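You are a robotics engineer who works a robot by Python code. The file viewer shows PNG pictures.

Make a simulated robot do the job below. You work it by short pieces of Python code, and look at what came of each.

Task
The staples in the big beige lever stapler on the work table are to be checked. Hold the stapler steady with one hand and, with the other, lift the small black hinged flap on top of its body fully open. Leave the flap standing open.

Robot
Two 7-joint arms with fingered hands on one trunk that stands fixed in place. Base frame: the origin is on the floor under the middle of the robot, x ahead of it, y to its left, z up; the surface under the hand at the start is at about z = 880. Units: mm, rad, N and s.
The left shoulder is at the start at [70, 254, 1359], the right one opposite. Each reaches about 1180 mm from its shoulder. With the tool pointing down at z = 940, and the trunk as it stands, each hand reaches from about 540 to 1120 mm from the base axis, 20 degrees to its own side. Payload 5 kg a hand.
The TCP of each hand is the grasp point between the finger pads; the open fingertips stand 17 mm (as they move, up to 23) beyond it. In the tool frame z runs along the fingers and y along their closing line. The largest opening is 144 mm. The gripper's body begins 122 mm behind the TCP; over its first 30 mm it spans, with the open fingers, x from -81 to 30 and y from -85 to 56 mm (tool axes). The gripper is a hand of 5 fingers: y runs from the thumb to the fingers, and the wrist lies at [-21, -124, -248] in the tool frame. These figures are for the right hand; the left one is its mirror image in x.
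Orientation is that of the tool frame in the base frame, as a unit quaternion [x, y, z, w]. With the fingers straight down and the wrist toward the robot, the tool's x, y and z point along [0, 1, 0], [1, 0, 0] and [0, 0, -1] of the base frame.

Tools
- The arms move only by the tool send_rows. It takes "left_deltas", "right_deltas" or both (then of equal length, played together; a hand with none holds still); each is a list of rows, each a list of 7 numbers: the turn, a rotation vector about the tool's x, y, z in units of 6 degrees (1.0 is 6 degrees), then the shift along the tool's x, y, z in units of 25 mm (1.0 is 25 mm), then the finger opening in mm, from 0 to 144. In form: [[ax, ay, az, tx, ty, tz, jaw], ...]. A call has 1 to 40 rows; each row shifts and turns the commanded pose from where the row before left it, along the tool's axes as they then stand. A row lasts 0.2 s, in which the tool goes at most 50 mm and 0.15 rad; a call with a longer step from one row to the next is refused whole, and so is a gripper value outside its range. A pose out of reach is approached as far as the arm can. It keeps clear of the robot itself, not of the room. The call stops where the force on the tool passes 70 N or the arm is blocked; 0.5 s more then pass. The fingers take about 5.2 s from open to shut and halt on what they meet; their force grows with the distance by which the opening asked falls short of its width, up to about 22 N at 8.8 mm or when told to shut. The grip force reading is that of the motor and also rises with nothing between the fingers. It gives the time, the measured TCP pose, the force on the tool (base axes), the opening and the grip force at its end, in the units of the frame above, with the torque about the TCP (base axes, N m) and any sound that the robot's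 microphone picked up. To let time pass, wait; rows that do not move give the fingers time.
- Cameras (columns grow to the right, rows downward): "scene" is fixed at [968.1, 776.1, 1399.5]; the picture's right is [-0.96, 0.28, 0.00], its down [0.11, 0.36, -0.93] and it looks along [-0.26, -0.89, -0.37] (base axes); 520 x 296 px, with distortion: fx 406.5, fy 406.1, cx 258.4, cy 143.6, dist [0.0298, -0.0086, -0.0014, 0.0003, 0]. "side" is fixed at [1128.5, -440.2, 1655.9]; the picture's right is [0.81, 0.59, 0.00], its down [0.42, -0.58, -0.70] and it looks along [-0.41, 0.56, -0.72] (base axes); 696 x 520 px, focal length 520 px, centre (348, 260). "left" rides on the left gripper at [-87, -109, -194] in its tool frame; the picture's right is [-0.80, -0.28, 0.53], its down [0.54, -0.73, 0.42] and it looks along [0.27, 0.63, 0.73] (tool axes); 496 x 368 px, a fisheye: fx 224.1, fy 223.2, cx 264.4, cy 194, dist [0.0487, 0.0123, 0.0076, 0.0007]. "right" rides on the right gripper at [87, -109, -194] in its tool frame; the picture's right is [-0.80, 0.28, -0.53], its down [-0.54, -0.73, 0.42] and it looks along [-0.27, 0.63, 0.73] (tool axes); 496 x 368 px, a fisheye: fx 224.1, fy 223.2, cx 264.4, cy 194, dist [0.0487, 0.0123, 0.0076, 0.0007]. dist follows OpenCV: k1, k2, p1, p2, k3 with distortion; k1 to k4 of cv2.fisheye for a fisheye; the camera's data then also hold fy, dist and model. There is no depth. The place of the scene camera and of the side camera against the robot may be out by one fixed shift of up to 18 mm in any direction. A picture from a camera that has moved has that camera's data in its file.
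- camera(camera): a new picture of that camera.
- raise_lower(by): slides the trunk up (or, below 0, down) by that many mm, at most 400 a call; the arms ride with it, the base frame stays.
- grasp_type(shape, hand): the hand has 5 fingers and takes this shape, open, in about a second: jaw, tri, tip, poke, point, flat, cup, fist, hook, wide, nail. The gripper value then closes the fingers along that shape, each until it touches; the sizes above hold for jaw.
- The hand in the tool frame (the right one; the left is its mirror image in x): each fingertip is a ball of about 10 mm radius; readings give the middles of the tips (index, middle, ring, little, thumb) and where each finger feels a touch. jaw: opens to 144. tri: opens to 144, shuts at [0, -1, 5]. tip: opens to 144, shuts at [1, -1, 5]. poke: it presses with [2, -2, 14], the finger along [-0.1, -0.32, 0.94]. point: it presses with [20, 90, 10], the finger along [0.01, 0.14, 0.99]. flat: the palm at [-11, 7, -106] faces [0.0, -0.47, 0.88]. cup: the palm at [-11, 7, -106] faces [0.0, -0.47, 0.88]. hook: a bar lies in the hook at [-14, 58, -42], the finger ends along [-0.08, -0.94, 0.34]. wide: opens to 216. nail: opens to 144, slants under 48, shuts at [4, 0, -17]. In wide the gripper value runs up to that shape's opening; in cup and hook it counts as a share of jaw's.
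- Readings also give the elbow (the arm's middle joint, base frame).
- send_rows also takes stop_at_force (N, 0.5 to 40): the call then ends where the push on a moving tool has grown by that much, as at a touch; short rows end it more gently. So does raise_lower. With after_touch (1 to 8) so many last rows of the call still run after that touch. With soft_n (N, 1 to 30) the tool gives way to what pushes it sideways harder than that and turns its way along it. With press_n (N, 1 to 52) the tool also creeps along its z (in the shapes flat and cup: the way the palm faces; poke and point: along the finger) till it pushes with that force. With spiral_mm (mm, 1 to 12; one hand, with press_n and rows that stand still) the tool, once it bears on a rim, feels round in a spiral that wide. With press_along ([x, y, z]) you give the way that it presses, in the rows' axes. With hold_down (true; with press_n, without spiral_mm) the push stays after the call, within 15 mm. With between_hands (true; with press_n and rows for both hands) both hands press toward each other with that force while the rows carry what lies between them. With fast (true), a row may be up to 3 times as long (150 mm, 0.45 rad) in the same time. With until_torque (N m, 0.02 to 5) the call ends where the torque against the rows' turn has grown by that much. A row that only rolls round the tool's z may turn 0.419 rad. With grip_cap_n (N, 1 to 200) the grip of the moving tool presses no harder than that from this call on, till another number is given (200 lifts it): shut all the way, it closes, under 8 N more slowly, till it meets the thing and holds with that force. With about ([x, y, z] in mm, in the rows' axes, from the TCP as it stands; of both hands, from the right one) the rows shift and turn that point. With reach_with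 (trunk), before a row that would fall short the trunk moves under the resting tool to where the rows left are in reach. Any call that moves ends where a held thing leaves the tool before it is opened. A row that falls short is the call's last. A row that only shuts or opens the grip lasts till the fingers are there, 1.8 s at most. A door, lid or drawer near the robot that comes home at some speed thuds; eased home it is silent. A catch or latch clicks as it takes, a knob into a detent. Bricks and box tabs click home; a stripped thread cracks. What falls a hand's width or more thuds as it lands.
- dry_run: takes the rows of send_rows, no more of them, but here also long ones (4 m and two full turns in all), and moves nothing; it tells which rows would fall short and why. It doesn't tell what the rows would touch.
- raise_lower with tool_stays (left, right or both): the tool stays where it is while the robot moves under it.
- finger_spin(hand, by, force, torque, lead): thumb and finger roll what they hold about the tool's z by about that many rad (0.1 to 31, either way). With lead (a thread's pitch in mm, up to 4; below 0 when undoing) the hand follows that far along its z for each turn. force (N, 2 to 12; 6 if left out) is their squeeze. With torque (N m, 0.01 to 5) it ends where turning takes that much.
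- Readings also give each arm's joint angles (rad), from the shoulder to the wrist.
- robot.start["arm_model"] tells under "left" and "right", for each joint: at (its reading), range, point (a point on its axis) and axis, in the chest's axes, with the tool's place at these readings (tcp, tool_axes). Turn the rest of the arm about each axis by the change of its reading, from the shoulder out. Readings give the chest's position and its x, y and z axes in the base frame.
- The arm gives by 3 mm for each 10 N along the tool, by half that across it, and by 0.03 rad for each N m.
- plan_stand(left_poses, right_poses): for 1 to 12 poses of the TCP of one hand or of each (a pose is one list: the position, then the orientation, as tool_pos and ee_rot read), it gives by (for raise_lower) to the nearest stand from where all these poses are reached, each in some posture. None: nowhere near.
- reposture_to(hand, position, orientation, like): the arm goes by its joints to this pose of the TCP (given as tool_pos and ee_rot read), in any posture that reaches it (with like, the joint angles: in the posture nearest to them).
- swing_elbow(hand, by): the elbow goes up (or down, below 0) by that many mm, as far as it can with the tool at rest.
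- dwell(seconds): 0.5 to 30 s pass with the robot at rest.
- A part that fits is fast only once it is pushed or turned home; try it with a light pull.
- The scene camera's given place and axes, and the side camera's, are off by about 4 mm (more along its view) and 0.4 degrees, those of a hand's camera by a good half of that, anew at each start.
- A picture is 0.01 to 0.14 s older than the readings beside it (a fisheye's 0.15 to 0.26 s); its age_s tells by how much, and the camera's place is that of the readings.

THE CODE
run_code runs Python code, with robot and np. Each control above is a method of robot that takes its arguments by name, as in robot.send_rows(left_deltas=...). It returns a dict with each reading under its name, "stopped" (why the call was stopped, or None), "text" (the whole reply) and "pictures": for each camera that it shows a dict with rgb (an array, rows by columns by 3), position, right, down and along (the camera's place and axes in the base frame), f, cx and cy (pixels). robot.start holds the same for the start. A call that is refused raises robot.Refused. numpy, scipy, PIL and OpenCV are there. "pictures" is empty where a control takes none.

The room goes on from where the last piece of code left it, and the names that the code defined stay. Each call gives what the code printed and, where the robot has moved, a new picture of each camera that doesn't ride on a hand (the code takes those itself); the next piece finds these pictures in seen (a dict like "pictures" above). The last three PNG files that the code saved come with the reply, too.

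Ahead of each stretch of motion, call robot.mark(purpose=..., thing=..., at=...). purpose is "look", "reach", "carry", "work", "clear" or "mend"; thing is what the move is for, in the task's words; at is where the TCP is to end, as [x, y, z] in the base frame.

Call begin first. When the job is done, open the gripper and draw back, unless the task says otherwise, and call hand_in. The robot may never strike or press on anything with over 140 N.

Request:
begin()

```text
The code runs in /workdir/runs/start0.
t: 0.0
left_tool_pos: [760.4, 339.7, 1257.1]
left_ee_rot: [0.707, 0.707, -0.001, 0.0]
left_contact_force: [0.5, 0.1, 0.7]
left_ft_torque: [0.0, 0.01, 0.02]
left_finger_gap: 143.3
left_finger_force: 0.1
left_shape: jaw
left_fingertips: [[-8.9, 80.6, 5.6], [16.1, 82.4, 5.9], [38.8, 83.0, -0.1], [60.9, 79.9, -26.2], [-0.4, -82.7, 2.7]]
left_joint angles: [0.965, 0.586, -0.26, 1.881, 0.695, -1.981, 0.419]
left_elbow: [415.3, 506.8, 1161.2]
right_tool_pos: [797.1, -245.1, 1206.6]
right_ee_rot: [0.707, 0.707, -0.001, 0.0]
right_contact_force: [0.1, 0.2, -0.4]
right_ft_torque: [0.03, 0.0, 0.01]
right_finger_gap: 143.7
right_finger_force: 0.1
right_shape: jaw
right_fingertips: [[8.6, 81.6, 5.2], [-16.2, 81.8, 6.0], [-38.8, 83.4, 0.1], [-61.2, 80.3, -25.5], [0.4, -82.8, 2.4]]
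right_joint angles: [1.393, 0.84, -1.112, 1.838, -2.124, 1.515, -2.255]
right_elbow: [404.9, -582.7, 1313.1]
trunk travel left (down, up): [-457.0, 483.0]
chest position: [8.6, 0.1, 1359.0]
chest axes: [[1.0, 0.0004, -0.0062], [-0.0004, 1.0, 0.0], [0.0062, 0.0, 1.0]]
at 0 s; pictures: scene, side
```

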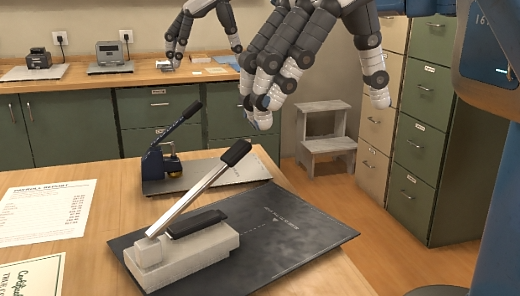

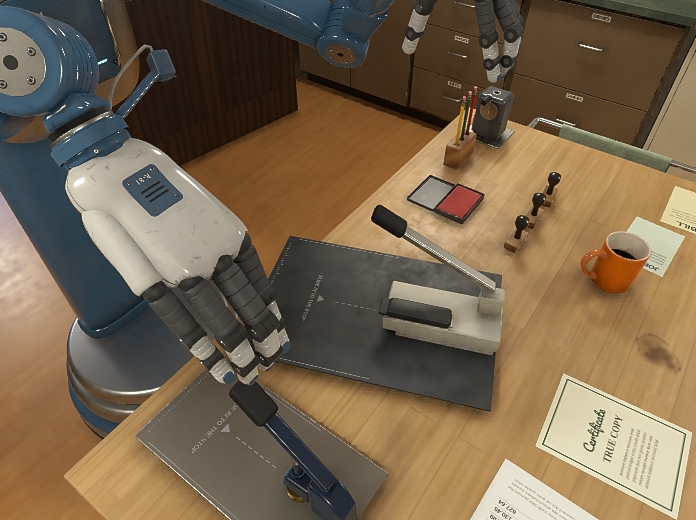

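```python
from PIL import Image
import cv2
print(robot.start.keys())
P={}
for c in ['scene','side','left','right']:
    r=robot.camera(camera=c)
    P[c]=r['pictures'][c]
    print(c,{k:(v if k!='rgb' else v.shape) for k,v in P[c].items()})
def save(img,name,box=None,s=1):
    im=Image.fromarray(np.asarray(img).astype(np.uint8))
    if box: im=im.crop(box)
    im=im.resize((int(im.width*s),int(im.height*s)),Image.LANCZOS)
    im.save(name)
save(P['side']['rgb'],'a.png',(350,190,530,380),5)
save(P['scene']['rgb'],'b.png',(100,125,280,296),5)
save(np.hstack([P['left']['rgb'],P['right']['rgb']]),'c.png',None,1.6)
print(robot.start['arm_model'])
```

```text
dict_keys(['stopped', 'text', 't', 'left_tool_pos', 'left_ee_rot', 'left_contact_force', 'left_ft_torque', 'left_finger_gap', 'left_finger_force', 'left_shape', 'left_fingertips', 'left_joint angles', 'left_elbow', 'right_tool_pos', 'right_ee_rot', 'right_contact_force', 'right_ft_torque', 'right_finger_gap', 'right_finger_force', 'right_shape', 'right_fingertips', 'right_joint angles', 'right_elbow', 'trunk travel left (down, up)', 'chest position', 'chest axes', 'pictures', 'arm_model'])
scene {'position': array([ 968.1,  776.1, 1399.5]), 'right': array([-0.9588,  0.284 ,  0.    ]), 'down': array([ 0.1063,  0.359 , -0.9273]), 'along': array([-0.2634, -0.8891, -0.3744]), 'f': 406.5, 'cx': 258.4, 'cy': 143.6, 'fy': 406.1, 'dist': array([ 0.0298, -0.0086, -0.0014,  0.0003,  0.    ]), 'model': 'radial', 'age_s': 0.12, 'rgb': (296, 520, 3)}
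side {'position': array([1128.5, -440.2, 1655.9]), 'right': array([0.807 , 0.5905, 0.    ]), 'down': array([ 0.4241, -0.5796, -0.6958]), 'along': array([-0.4109,  0.5615, -0.7182]), 'f': 520.5, 'cx': 348.0, 'cy': 260.0, 'age_s': 0.062, 'rgb': (520, 696, 3)}
left {'position': array([ 654. ,  252.4, 1453.1]), 'right': array([-0.2839, -0.7965, -0.5339]), 'down': array([-0.7263,  0.5421, -0.4226]), 'along': array([ 0.626 ,  0.2677, -0.7324]), 'f': 224.1, 'cx': 264.4, 'cy': 194.0, 'fy': 223.2, 'dist': array([0.0487, 0.0123, 0.0076, 0.0007]), 'model': 'fisheye', 'age_s': 0.235, 'rgb': (368, 496, 3)}
right {'position': array([ 688. , -158.9, 1400.7]), 'right': array([ 0.2858, -0.7965,  0.5328]), 'down': array([-0.7259, -0.5429, -0.4223]), 'along': array([ 0.6256, -0.266 , -0.7334]), 'f': 224.1, 'cx': 264.4, 'cy': 194.0, 'fy': 223.2, 'dist': array([0.0487, 0.0123, 0.0076, 0.0007]), 'model': 'fisheye', 'age_s': 0.182, 'rgb': (368, 496, 3)}
{'left': {'at': [0.96587, 0.58643, -0.26005, 1.88094, 0.69516, -1.98043, 0.41853], 'range': [[-1.15192, 2.96706], [-0.40143, 2.56563], [-2.56563, 2.56563], [0.03491, 2.51327], [-2.86234, 2.86234], [-2.00713, 2.00713], [-3.00197, 3.00197]], 'point': [[61.6, 171.7, 0.8], [61.6, 253.7, 0.8], [158.2, 331.4, -65.1], [406.9, 505.1, -193.6], [495.2, 469.8, -87.3], [618.8, 360.3, 155.6], [652.4, 360.3, 112.1]], 'axis': [[0.0, -1.0, 0.0], [0.5637, 0.0, 0.826], [-0.688, -0.5534, 0.4695], [0.2967, -0.8049, -0.5139], [-0.4207, 0.3729, -0.827], [-0.3212, -0.9138, -0.2486], [-0.6107, -0.0008, 0.7919]], 'slides': [False, False, False, False, False, False, False], 'tcp': [745.9, 339.2, -91.2], 'tool_axes': [[-0.0007, 1.0, 0.0004], [0.9999, 0.0007, 0.0111], [0.0111, 0.0004, -0.9999]]}, 'right': {'at': [1.39312, 0.83985, -1.11212, 1.83853, -2.12459, 1.51529, -2.25409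], 'range': [[-1.15192, 2.96706], [-0.40143, 2.56563], [-2.56563, 2.56563], [0.03491, 2.51327], [-2.86234, 2.86234], [-2.00713, 2.00713], [-3.00197, 3.00197]], 'point': [[61.6, -171.7, 0.8], [61.6, -253.8, 0.8], [154.0, -358.3, -15.2], [395.2, -581.2, -41.2], [498.1, -493.8, 5.1], [654.7, -266.4, 105.2], [688.3, -266.4, 61.7]], 'axis': [[0.0, -1.0, 0.0], [-0.1707, 0.0, -0.9853], [0.6578, -0.7446, -0.114], [-0.1717, -0.2955, 0.9398], [0.5332, 0.7742, 0.3409], [-0.6143, 0.6314, -0.4733], [0.6104, 0.0001, -0.7921]], 'slides': [False, False, False, False, False, False, False], 'tcp': [781.7, -245.0, -141.6], 'tool_axes': [[0.0, 1.0, 0.0002], [0.9999, 0.0, 0.0108], [0.0108, 0.0002, -0.9999]]}}
at 0 s; pictures: a.png, b.png, c.png
```

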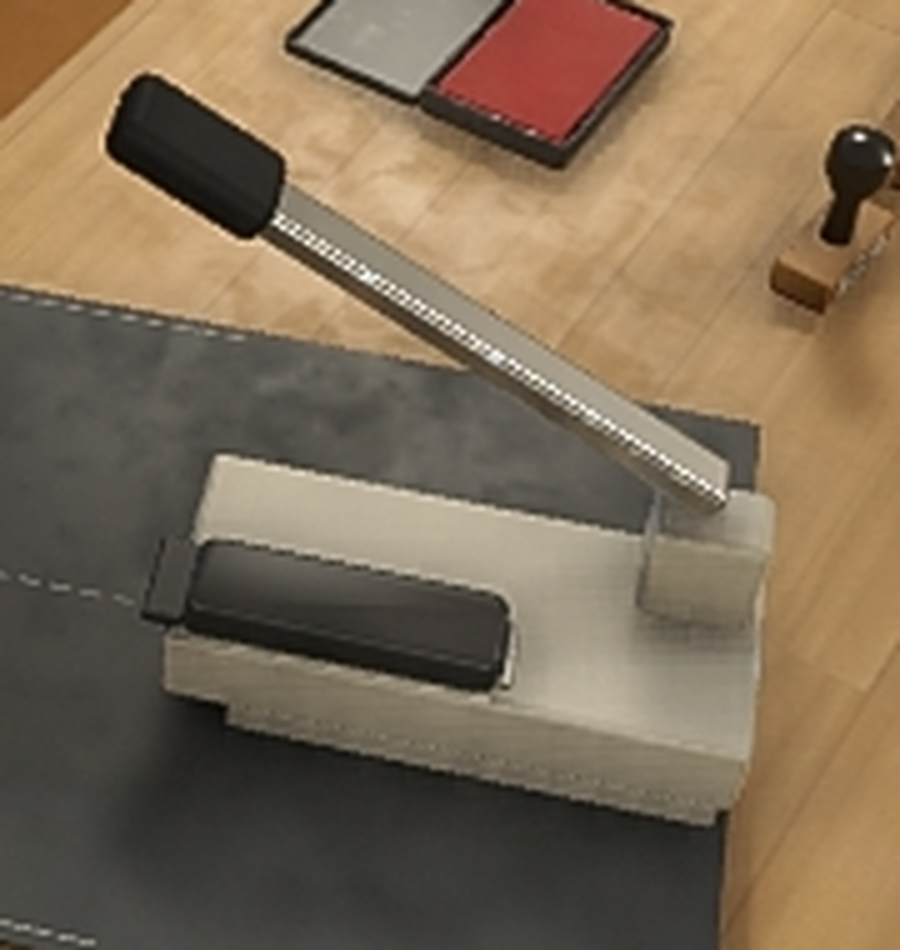

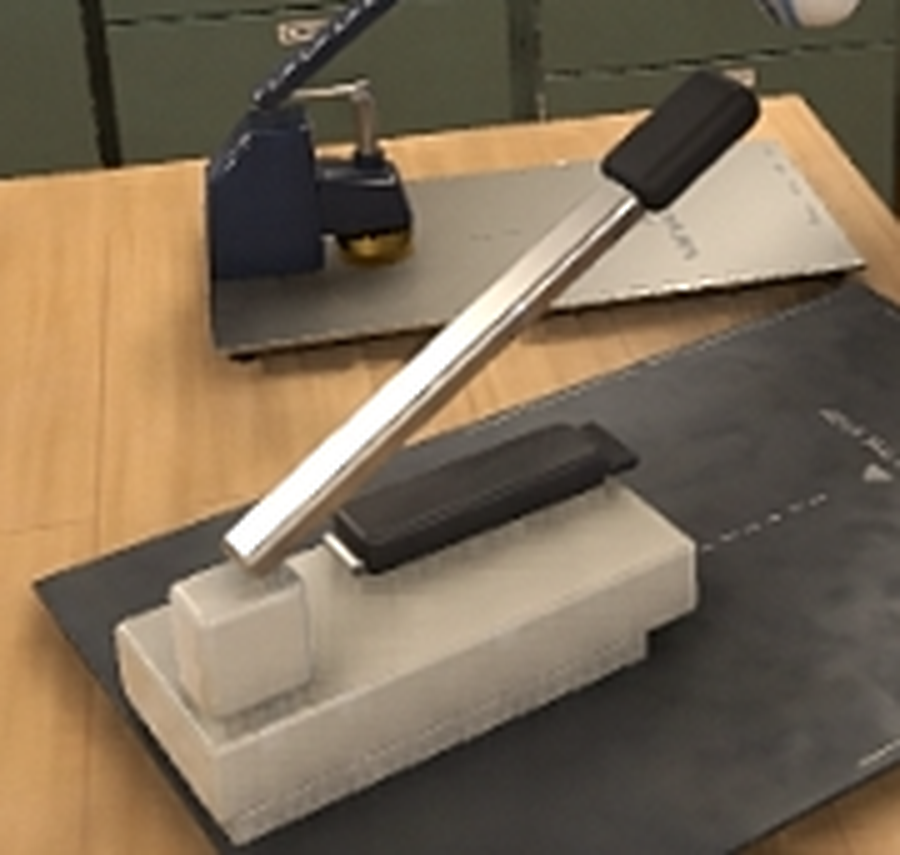

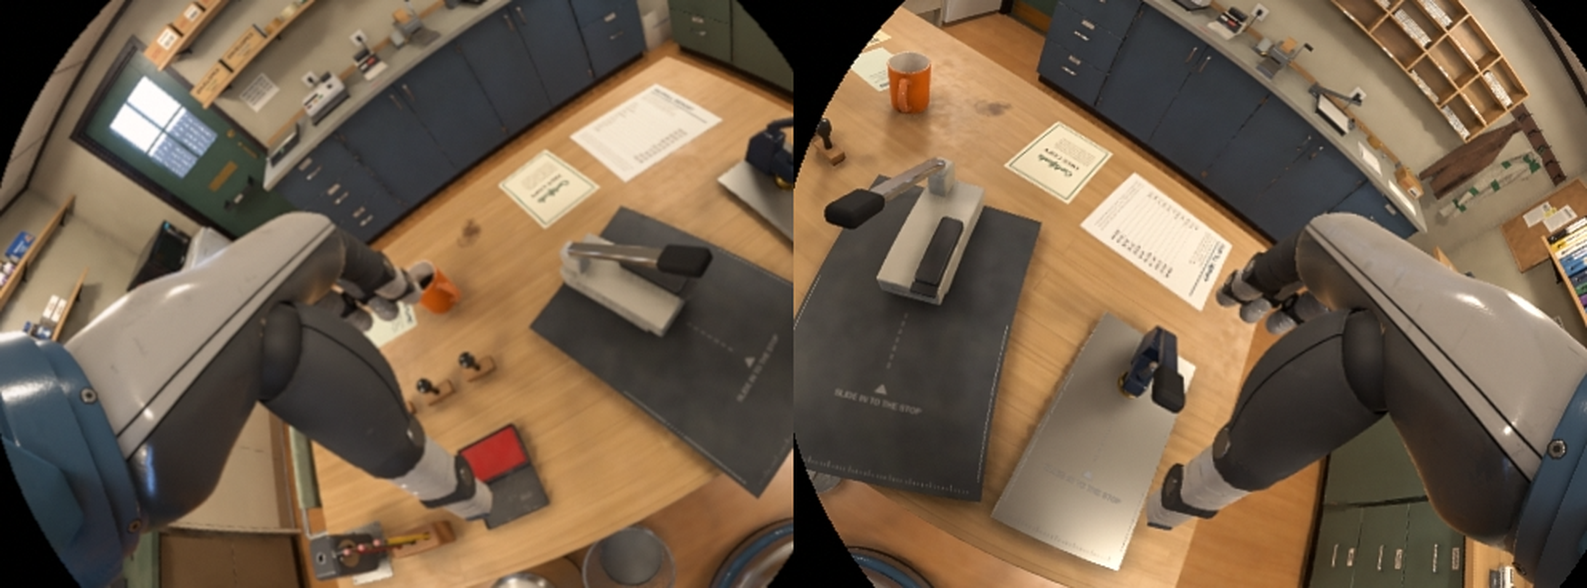

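```python
def ray(c,u,v):
    if c.get('model')=='fisheye':
        K=np.array([[c['f'],0,c['cx']],[0,c['fy'],c['cy']],[0,0,1.]])
        p=cv2.fisheye.undistortPoints(np.array([[[u,v]]],float),K,np.array(c['dist']))[0,0]
    elif 'dist' in c:
        K=np.array([[c['f'],0,c['cx']],[0,c['fy'],c['cy']],[0,0,1.]])
        p=cv2.undistortPoints(np.array([[[u,v]]],float),K,np.array(c['dist']))[0,0]
    else:
        p=np.array([(u-c['cx'])/c['f'],(v-c['cy'])/c['f']])
    d=p[0]*np.array(c['right'])+p[1]*np.array(c['down'])+np.array(c['along'])
    return np.array(c['position'],float),d/np.linalg.norm(d)
def proj(c,X):
    X=np.atleast_2d(np.array(X,float))
    Rm=np.array([c['right'],c['down'],c['along']])
    Y=(X-c['position'])@Rm.T
    if c.get('model')=='fisheye':
        r=np.hypot(Y[:,0],Y[:,1]); th=np.arctan2(r,Y[:,2]); k=c['dist']
        td=th*(1+k[0]*th**2+k[1]*th**4+k[2]*th**6+k[3]*th**8)
        return np.c_[c['f']*td*Y[:,0]/r+c['cx'],c['fy']*td*Y[:,1]/r+c['cy']]
    if 'dist' in c:
        K=np.array([[c['f'],0,c['cx']],[0,c['fy'],c['cy']],[0,0,1.]])
        return cv2.projectPoints(Y,np.zeros(3),np.zeros(3),K,np.array(c['dist']))[0][:,0]
    return np.c_[c['f']*Y[:,0]/Y[:,2]+c['cx'],c['f']*Y[:,1]/Y[:,2]+c['cy']]
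def tri(obs):
    A=np.zeros((3,3));b=np.zeros(3);rs=[]
    for c,u,v in obs:
        o,d=ray(c,u,v);M=np.eye(3)-np.outer(d,d);A+=M;b+=M@o;rs.append((o,M))
    X=np.linalg.solve(A,b)
    return X.round(1),[round(float(np.linalg.norm(M@(X-o))),1) for o,M in rs]
def onz(c,u,v,z):
    o,d=ray(c,u,v);return (o+d*(z-o[2])/d[2]).round(1)
def avg(cam,n=6):
    ims=[robot.camera(camera=cam)['pictures'][cam] for i in range(n)]
    c=dict(ims[-1]);c['rgb']=np.mean([i['rgb'] for i in ims],0);return c
for c in P: P[c]=avg(c)
save(P['left']['rgb'],'a.png',(320,120,470,240),7)
save(P['right']['rgb'],'b.png',(5,85,165,215),7)
S=lambda u,v:(P['side'],350+u/5-.5,190+v/5-.5)
C=lambda u,v:(P['scene'],100+u/5-.5,125+v/5-.5)
for n,o in {'body near left top':[S(217,456),C(695,542)],'tab left':[S(163,537),C(640,459)],'tab right':[S(143,615),C(594,423)],
 'hinge left':[S(514,625),C(360,567)],'hinge right':[S(505,688),C(328,537)],'body far right top':[S(748,762),C(117,628)],
 'board far right':[(P['side'],491,409),C(35,583)],'lever end':[S(125,105),C(735,88)],'post far right top':[S(765,553),C(172,585)]}.items():
    print(n,tri(o))
```

```text
body near left top (array([816.5, 124.4, 941.8]), [1.2, 1.2])
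tab left (array([826.4,  73.6, 950.8]), [0.7, 0.7])
tab right (array([839.5,  40.7, 950.5]), [1.3, 1.3])
hinge left (array([943.6, 113.6, 948.4]), [1.7, 1.7])
hinge right (array([953.6,  88.7, 947.4]), [1.8, 1.8])
body far right top (array([1031.6,  114.4,  940.4]), [1.9, 1.9])
board far right (array([1070. ,   17.9,  901.9]), [2.8, 2.8])
lever end (array([ 789.5,   93.8, 1117.7]), [0.4, 0.4])
post far right top (array([1007.1,  160.6,  985.9]), [1.0, 1.0])
at 0 s; pictures: a.png, b.png
```

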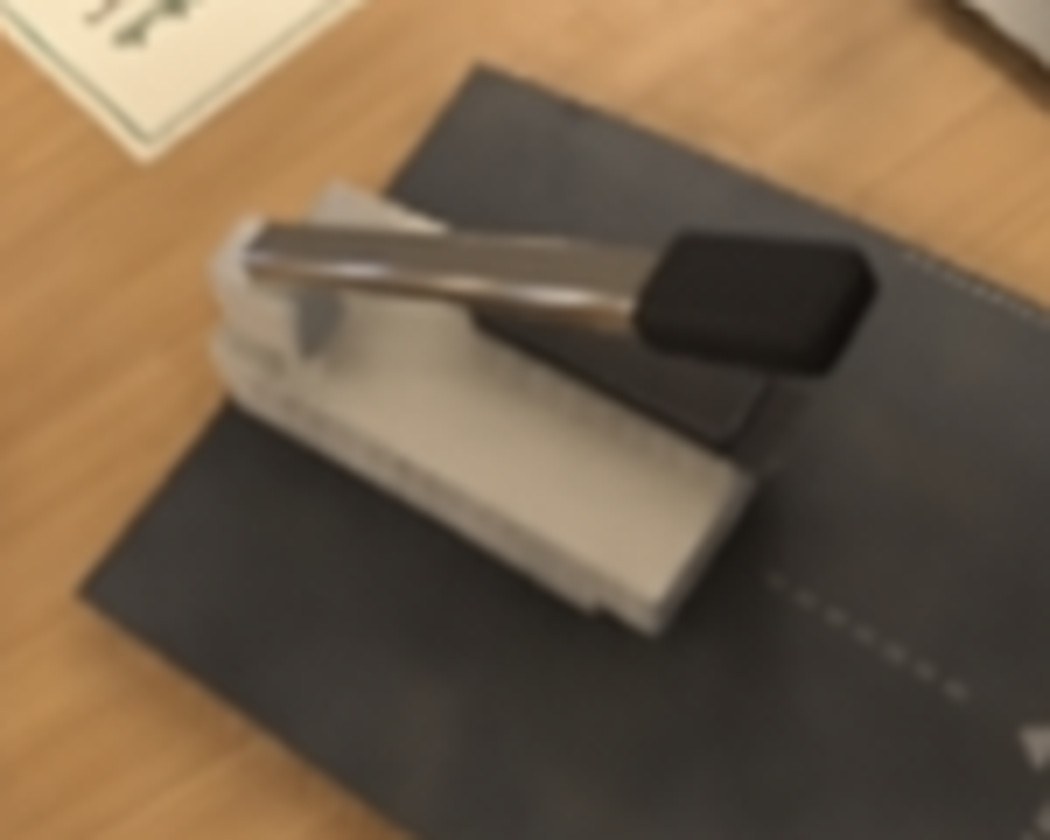

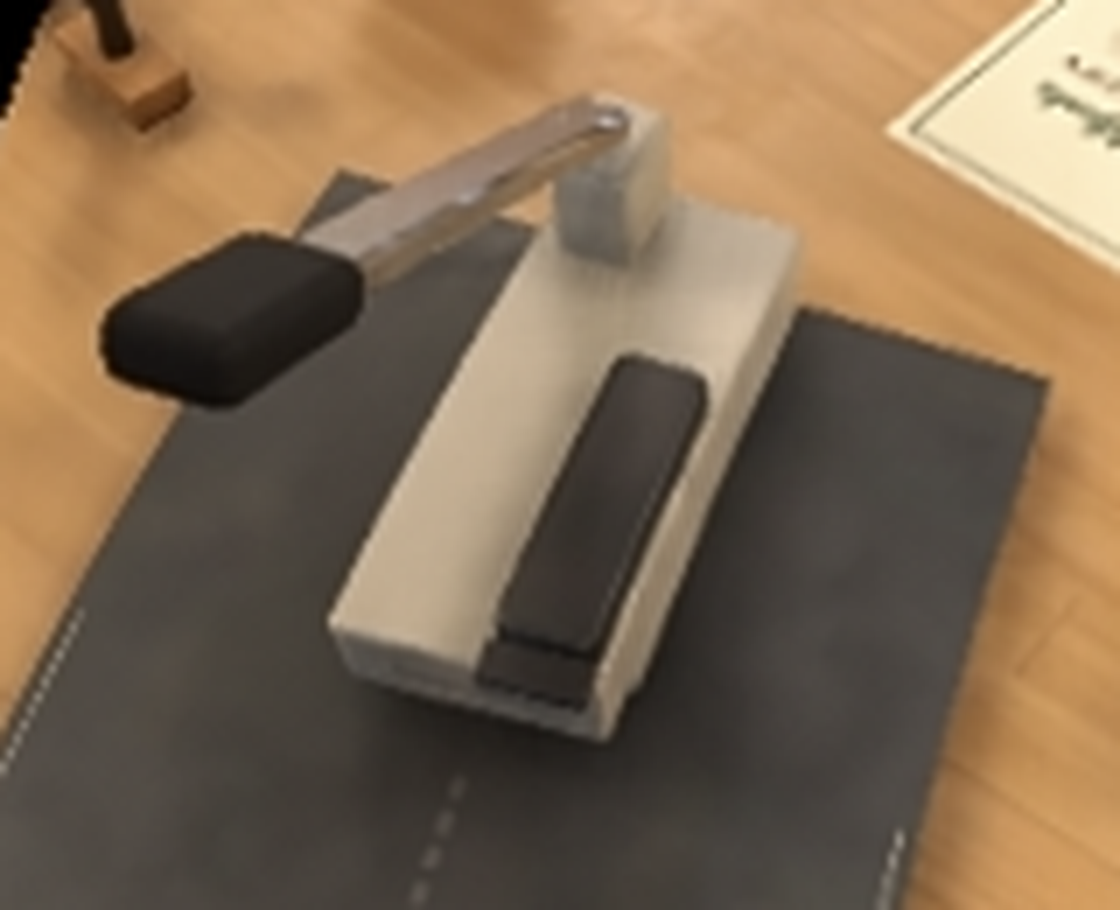

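```python
L=lambda u,v:(P['left'],320+u/7-.5,120+v/7-.5)
Rr=lambda u,v:(P['right'],5+u/7-.5,85+v/7-.5)
for n,o in {'body near left top':[L(655,607),Rr(331,624)],'board far right':[L(478,62),Rr(1052,380)],'board far left':[L(78,592),Rr(339,169)],
 'cert corner':[L(146,164),Rr(886,130)],'body far right top':[L(336,178),Rr(800,232)],'lever end':[L(850,305),Rr(165,350)]}.items():
    print(n,tri(o))
save(P['side']['rgb'],'a.png',None,2)
save(P['scene']['rgb'],'b.png',None,3)
save(np.hstack([P['left']['rgb'],P['right']['rgb']]),'c.png',None,2)
```

```text
body near left top (array([811.9, 118.5, 937.5]), [3.8, 3.8])
board far right (array([1062.5,   11.4,  900.8]), [3.7, 3.7])
board far left (array([952.5, 282.8, 906. ]), [4.0, 4.0])
cert corner (array([1129.6,  152.6,  889.7]), [3.4, 3.4])
body far right top (array([1022. ,  107.4,  943.9]), [4.1, 4.1])
lever end (array([ 786.5,   84.2, 1116.7]), [3.6, 3.6])
at 0 s; pictures: a.png, b.png, c.png
```

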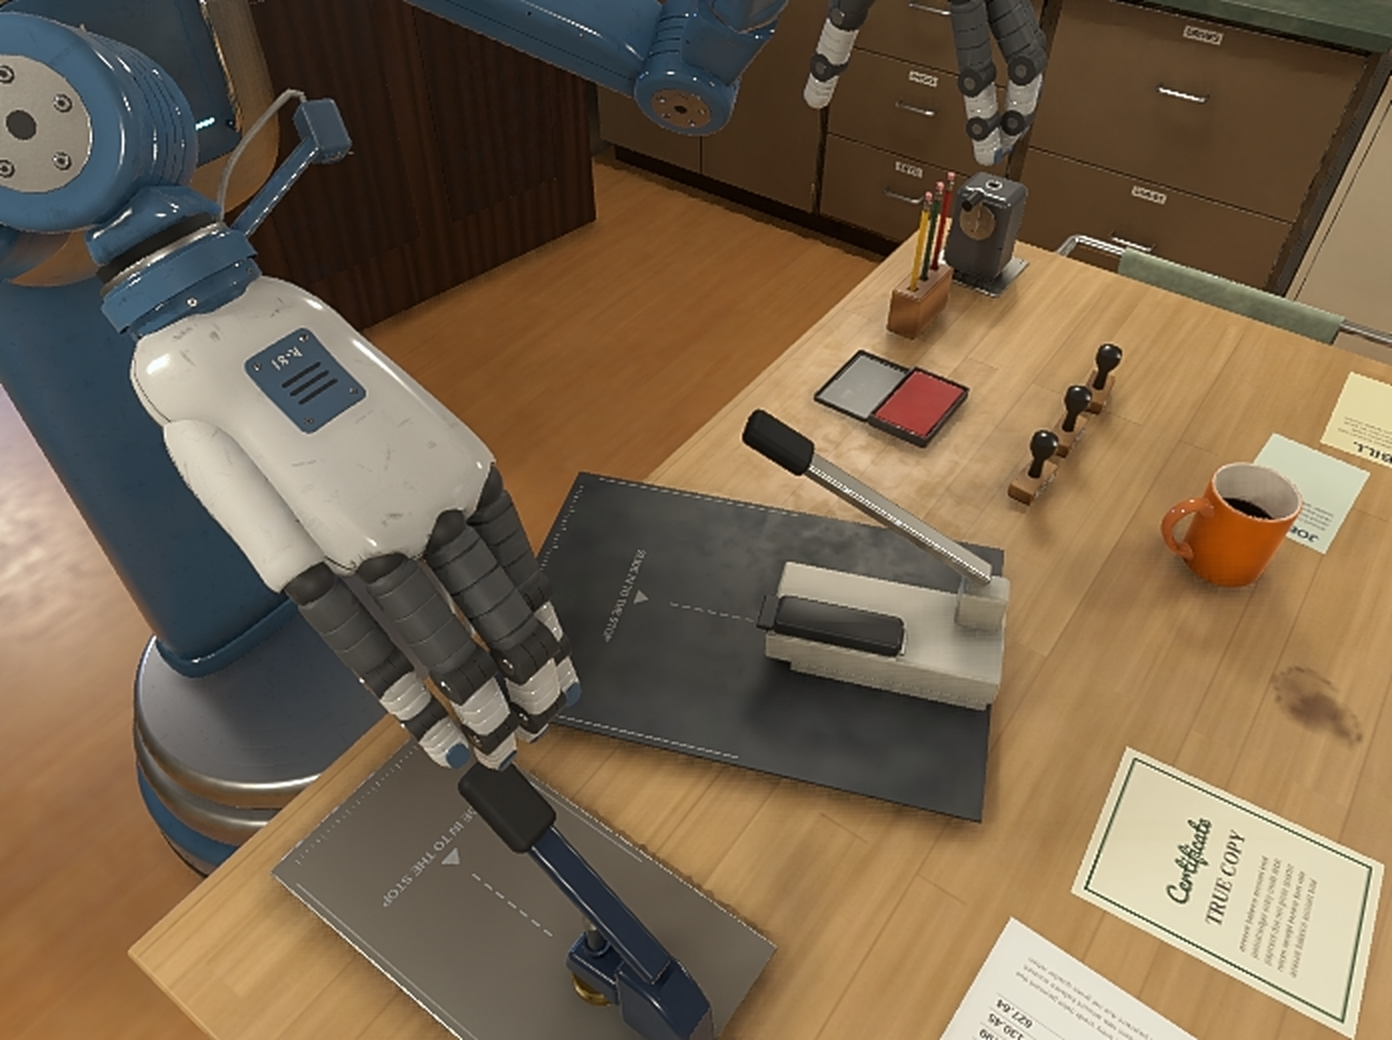

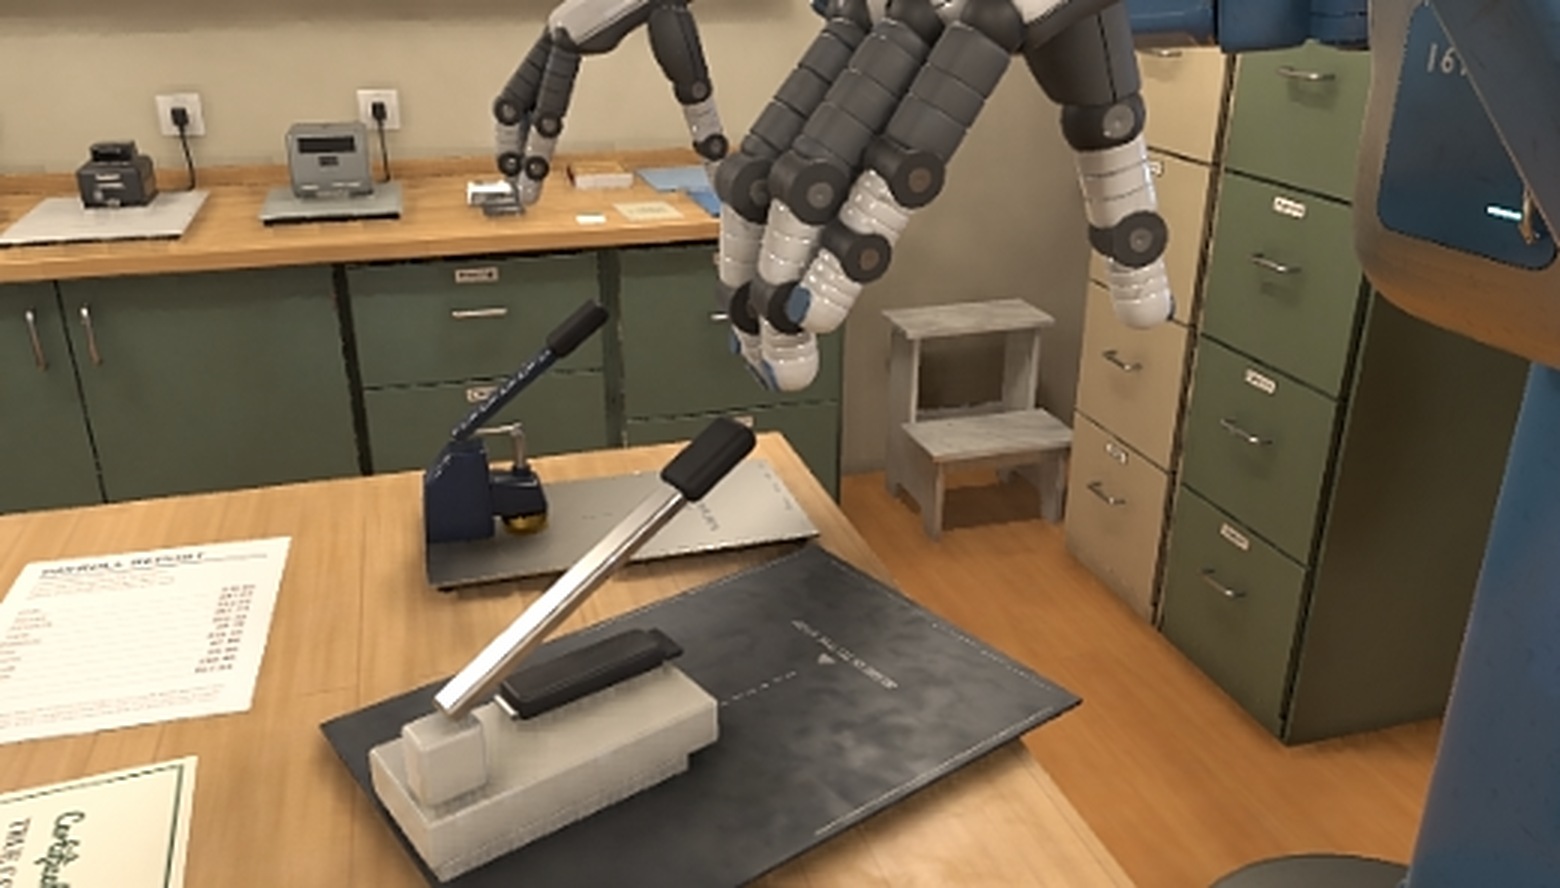

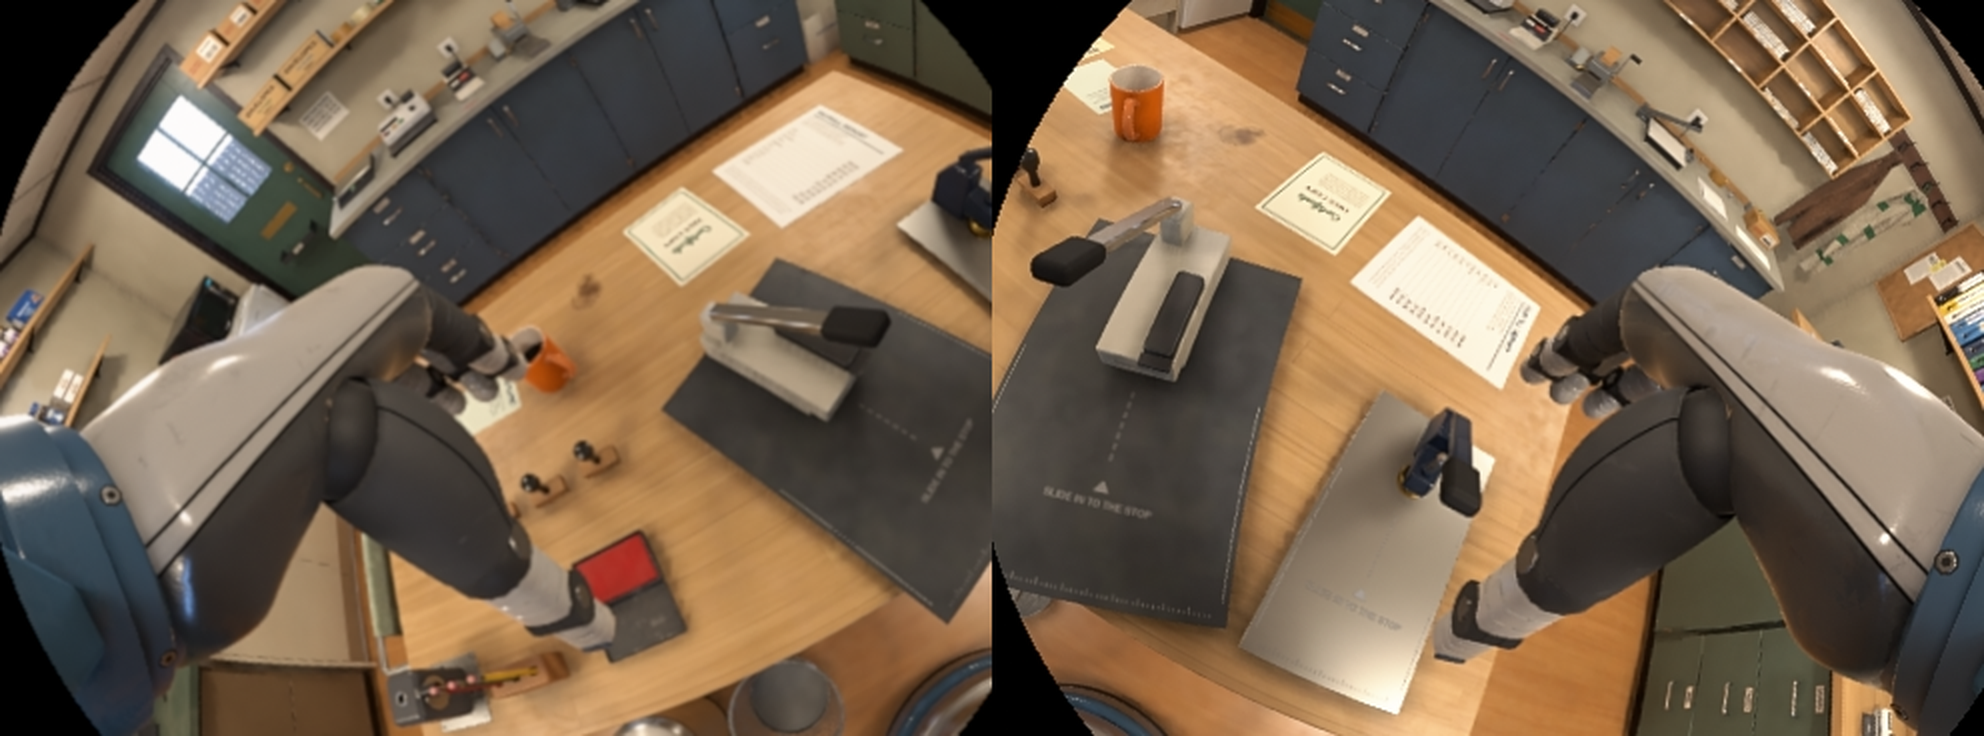

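```python
from scipy.spatial.transform import Rotation as Rot
from scipy.optimize import least_squares
st=robot.start
def tipsW(r,h):
    return Rot.from_quat(r[h+'_ee_rot']).apply(np.array(r[h+'_fingertips']))+np.array(r[h+'_tool_pos'])
s2=lambda u,v:('side',u/2-.5,v/2-.5)
c3=lambda u,v:('scene',u/3-.5,v/3-.5)
l2=lambda u,v:('left',u/2-.5,v/2-.5)
r2=lambda u,v:('right',(u-992)/2-.5,v/2-.5)
s5=lambda u,v:('side',350+u/5-.5,190+v/5-.5)
c5=lambda u,v:('scene',100+u/5-.5,125+v/5-.5)
l7=lambda u,v:('left',320+u/7-.5,120+v/7-.5)
r7=lambda u,v:('right',5+u/7-.5,85+v/7-.5)
OBS={'bfr':[s2(981,821),c5(34,583),l7(478,62),r7(1052,380)],
'bfl':[s5(760,425),l7(78,592),r7(339,169)],
'bnl':[s2(581,472),c3(1083,700),l2(948,623)],
'bnr':[c3(812,543),r2(1225,627)],
'cA':[s2(1127,746),l7(146,164),r7(886,130)],
'cB':[s2(1071,891),c3(197,755),l2(750,235),r2(1335,255)],
'pA':[s2(1012,917),c3(249,709),l2(784,227),r2(1350,282)],
'pB':[c3(291,537),l2(903,148),r2(1502,389)],
'enr':[s2(271,873),r2(1398,713),c3(765,459)],
'efl':[s2(777,945),c3(428,585),l2(897,224),r2(1383,390)],
'arrow':[s2(642,597),c3(825,659),l2(937,451),r2(1102,487)],
'body nl':[s5(217,455),c5(696,542),l7(655,607),r7(331,624)],
'body fr':[s5(750,762),c5(116,627),l7(336,178),r7(800,232)],
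'body nr':[s5(164,640),r7(603,698)],
'body fl':[c5(217,752),l7(208,345)],
'tab l':[s5(163,536),c5(640,459),r7(475,677)],
'tab r':[s5(142,613),c5(594,422),r7(587,702)],
'hinge l':[s5(516,625),c5(360,567)],'hinge r':[s5(505,688),c5(328,537)],
'lever end':[s5(125,105),c5(735,88),l7(850,305),r7(165,350)],
'lever root':[s5(726,482),c5(238,550),l7(252,250),r7(610,107)],
'post fr':[s5(768,555),c5(171,584)],
'emb handle':[s2(487,785),c3(598,308),r2(1463,500)],
}
tl=tipsW(st,'left');tr=tipsW(st,'right')
FIX=[(tl[4],s2(817,95)),(tl[4],c3(1141,300)),(tl[3],c3(820,308)),(tl[2],c3(793,366)),(tr[3],s2(447,748))]
for X,(c,u,v) in FIX: print(c,proj(P[c],X).round(1),u,v)
cams=['scene','side','left','right']
def adj(c,p):
    d=dict(c);Rm=Rot.from_rotvec(p[3:6]).as_matrix()
    d['position']=np.array(c['position'])+p[:3]
    for k in['right','down','along']: d[k]=Rm@np.array(c[k])
    return d
names=list(OBS)
X0=np.array([tri([(P[c],u,v) for c,u,v in OBS[n]])[0] for n in names])
def unpack(x):
    sh=x[:3];cp=x[3:27].reshape(4,6).copy();cp2=cp.copy();cp2[:2,:3]+=sh
    return sh,cp,cp2,{c:adj(P[c],cp2[i]) for i,c in enumerate(cams)},x[27:].reshape(-1,3)
def res(x):
    sh,cp,cp2,Q,X=unpack(x);r=[sh/10]
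    for i in range(4):
        k=1 if i<2 else .6
        r+= [cp[i,:3]/(3*k),cp[i,3:]/(np.radians(.3)*k)]
    for n,Xi in zip(names,X):
        for c,u,v in OBS[n]: r.append((proj(Q[c],Xi)[0]-[u,v])/(0.5 if 'lever' not in n and 'emb' not in n else 2))
    for Xi,(c,u,v) in FIX: r.append((proj(Q[c],Xi)[0]-[u,v])/1.5)
    return np.concatenate(r)
sol=least_squares(res,np.r_[np.zeros(27),X0.ravel()],x_scale='jac',loss='soft_l1')
sh,cp,cp2,Q,X=unpack(sol.x)
np.set_printoptions(suppress=True,precision=3,linewidth=160)
print(sh,cp[:,:3],np.degrees(cp[:,3:]),sol.cost)
W=dict(zip(names,X))
for n in names: print(n,W[n].round(1),[ (proj(Q[c],W[n])[0]-[u,v]).round(1).tolist() for c,u,v in OBS[n]])
```

```text
side [[403.1  52.2]] 408.0 47.0
scene [[379.7 101.8]] 379.8333333333333 99.5
scene [[274.1 103.6]] 272.8333333333333 102.16666666666667
scene [[264.5 121.5]] 263.8333333333333 121.5
side [[214.8 379.5]] 223.0 373.5
[-4.697 -4.877 -4.041] [[ 0.344 -0.072  1.144]
 [-0.746 -0.325 -1.592]
 [-3.178  0.414  0.808]
 [ 2.123 -0.729  0.098]] [[ 0.085 -0.038  0.206]
 [-0.165 -0.035  0.034]
 [ 0.108  0.142 -0.007]
 [-0.171 -0.155 -0.195]] 18.512650908341147
bfr [1067.     8.9  894.5] [[0.1, -0.1], [0.0, 0.1], [0.1, -0.1], [0.1, 0.2]]
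bfl [958.5 285.8 896. ] [[-0.2, -0.0], [-0.3, 0.0], [0.2, -0.0]]
bnl [549.8 128.  893.5] [[0.0, 0.0], [-0.3, -0.0], [0.0, 0.3]]
bnr [ 658.8 -150.1  896.8] [[1.1, -0.0], [0.3, -0.3]]
cA [1135.7  152.2  882.6] [[0.0, 0.0], [-0.0, -0.2], [-0.2, 0.1]]
cB [1146.8    3.4  882.4] [[0.0, -0.2], [0.1, 0.3], [0.1, -0.6], [0.2, 0.1]]
pA [1118.9  -42.9  883.6] [[-0.1, -0.0], [0.0, -0.1], [-1.0, 0.2], [0.3, 0.1]]
pB [1110.3 -320.5  884.7] [[-0.2, -0.2], [0.1, 0.4], [0.0, -0.0]]
enr [ 649.6 -349.6  894.1] [[-0.0, -0.1], [0.0, 0.1], [-0.2, 0.1]]
efl [ 990.8 -169.   896.2] [[-0.1, 0.1], [0.2, 0.0], [-0.1, 0.0], [-0.0, -0.6]]
arrow [709.5  29.7 895.6] [[-0.1, 0.1], [-0.0, -0.0], [0.2, 0.2], [-0.0, -0.3]]
body nl [812.6 116.8 935.1] [[0.1, -0.1], [0.0, 0.5], [0.7, -0.7], [-0.2, -0.1]]
body fr [1028.7  106.6  934.8] [[-0.1, -0.2], [-0.0, -0.0], [-0.2, 0.2], [0.6, 0.2]]
body nr [844.6  33.  936.3] [[-0.0, 0.0], [-0.0, -0.0]]
body fl [995.1 189.5 936.7] [[-0.1, -0.1], [0.0, 0.2]]
tab l [823.2  64.8 945. ] [[0.2, 0.4], [0.1, -0.3], [-0.4, 0.1]]
tab r [836.4  32.  945.8] [[0.3, 0.1], [-0.1, -0.3], [-0.4, 0.4]]
hinge l [940.6 105.6 942.4] [[-0.2, -0.1], [-0.2, 0.1]]
hinge r [950.4  80.5 941.3] [[-0.0, -0.0], [-0.1, 0.0]]
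lever end [ 787.1   83.6 1113.3] [[0.3, 0.3], [-0.5, -0.7], [0.1, 0.5], [-0.2, 0.2]]
lever root [981.9 160.2 993.8] [[-0.1, 0.1], [-0.2, 0.4], [0.6, -0.9], [-1.0, -0.3]]
post fr [1004.5  152.   979.9] [[0.2, 0.1], [0.2, -0.0]]
emb handle [ 829.5 -262.4 1089.4] [[-1.3, -0.7], [-1.7, 2.5], [0.1, -0.7]]
at 0 s; pictures: none, as the robot has not moved
```

```python
ang=np.radians(21.3)
A=np.array([np.cos(ang),np.sin(ang),0]);B=np.array([-np.sin(ang),np.cos(ang),0]);Z=np.array([0,0,1.])
RS=np.c_[A,B,Z];O=np.array([828.7,74.9,0])
toS=lambda X:(np.array(X)-O)@RS
toW=lambda s:np.array(s)@RS.T+O
for n in names: print(n,toS(W[n]).round(1))
CP={c:cp2[i] for i,c in enumerate(cams)}
for n,o in {'flap top nl':[s5(205,541),c5(606,452),r7(497,622)],'flap top far r':[s5(495,660),c5(338,510),r7(703,380)],'flap top far l':[s5(506,598),c5(372,548),r7(622,357)],
 'flap bottom far l':[c5(370,574),l7(474,322)],'post nl top':[c5(303,590),s5(662,482)],'post fl top':[c5(204,627),s5(775,497)],'grip start':[s5(268,200),c5(630,188),l7(655,285),r7(330,265)]}.items():
    X_,e=tri([(Q[c],u,v) for c,u,v in o]);print(n,toS(X_).round(1),e)
def boxedges(lo,hi):
    import itertools
    V=np.array(list(itertools.product(*zip(lo,hi))),float)
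    return [(V[i],V[j]) for i in range(8) for j in range(i+1,8) if bin(i^j).count('1')==1]
def overlay(c,box,s,edges,pts=(),gamma=0.7):
    im=(255*(np.clip(c['rgb'],0,255)/255)**gamma).astype(np.uint8)
    im=np.array(Image.fromarray(im).crop(box).resize((int((box[2]-box[0])*s),int((box[3]-box[1])*s)),Image.BICUBIC))
    f=lambda X:tuple(((proj(c,X)[0]+.5-box[:2])*s).round().astype(int).tolist())
    for p,q in edges: cv2.line(im,f(toW(p)),f(toW(q)),(0,255,0),1,cv2.LINE_AA)
    for p in pts:
        r=10*c['f']/np.linalg.norm(p-c['position'])*s
        cv2.circle(im,f(p),int(r),(255,0,0),1,cv2.LINE_AA)
    return im
E=boxedges([0,-45,908],[197,45,936])+boxedges([3,-43,937],[113,-7,950])+boxedges([-9,-43,942],[3,-7,946])
save(overlay(Q['side'],(370,270,470,345),12,E),'a.png')
save(overlay(Q['scene'],(155,195,250,260),12,E),'b.png')
save(np.hstack([overlay(Q['side'],(370,285,410,335),16,[]),overlay(Q['scene'],(200,198,245,248),16,[])]),'c.png')
```

```text
bfr [ 198.  -148.1  894.5]
bfl [197.6 149.4 896. ]
bnl [-240.6  150.8  893.5]
bnr [-240.  -147.9  896.8]
cA [314.1 -39.5 882.6]
cB [ 270.4 -182.2  882.4]
pA [ 227.6 -215.2  883.6]
pB [ 118.7 -470.7  884.7]
enr [-321.1 -330.5  894.1]
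efl [  62.5 -286.1  896.2]
arrow [-127.5    1.2  895.6]
body nl [  0.2  44.9 935.1]
body fr [197.9 -43.1 934.8]
body nr [ -0.3 -44.8 936.3]
body fl [196.7  46.3 936.7]
tab l [ -8.8  -7.5 945. ]
tab r [ -8.4 -42.8 945.8]
hinge l [115.4 -12.  942.4]
hinge r [115.4 -39.  941.3]
lever end [ -35.6   23.2 1113.3]
lever root [173.7  23.8 993.8]
post fr [191.8   8.  979.9]
emb handle [-121.8 -314.6 1089.4]
flap top nl [  6.2 -10.5 952. ] [0.4, 0.5, 0.6]
flap top far r [110.2 -38.  952.3] [0.9, 0.3, 0.9]
flap top far l [110.6  -9.2 950.9] [0.7, 0.2, 0.6]
flap bottom far l [112.  -11.2 938.7] [0.4, 0.4]
post nl top [155.6  34.3 976.6] [0.7, 0.7]
post fl top [192.2  35.8 978.6] [0.2, 0.2]
grip start [  14.2   22.3 1084.2] [2.4, 2.9, 2.7, 4.2]
at 0 s; pictures: a.png, b.png, c.png
```

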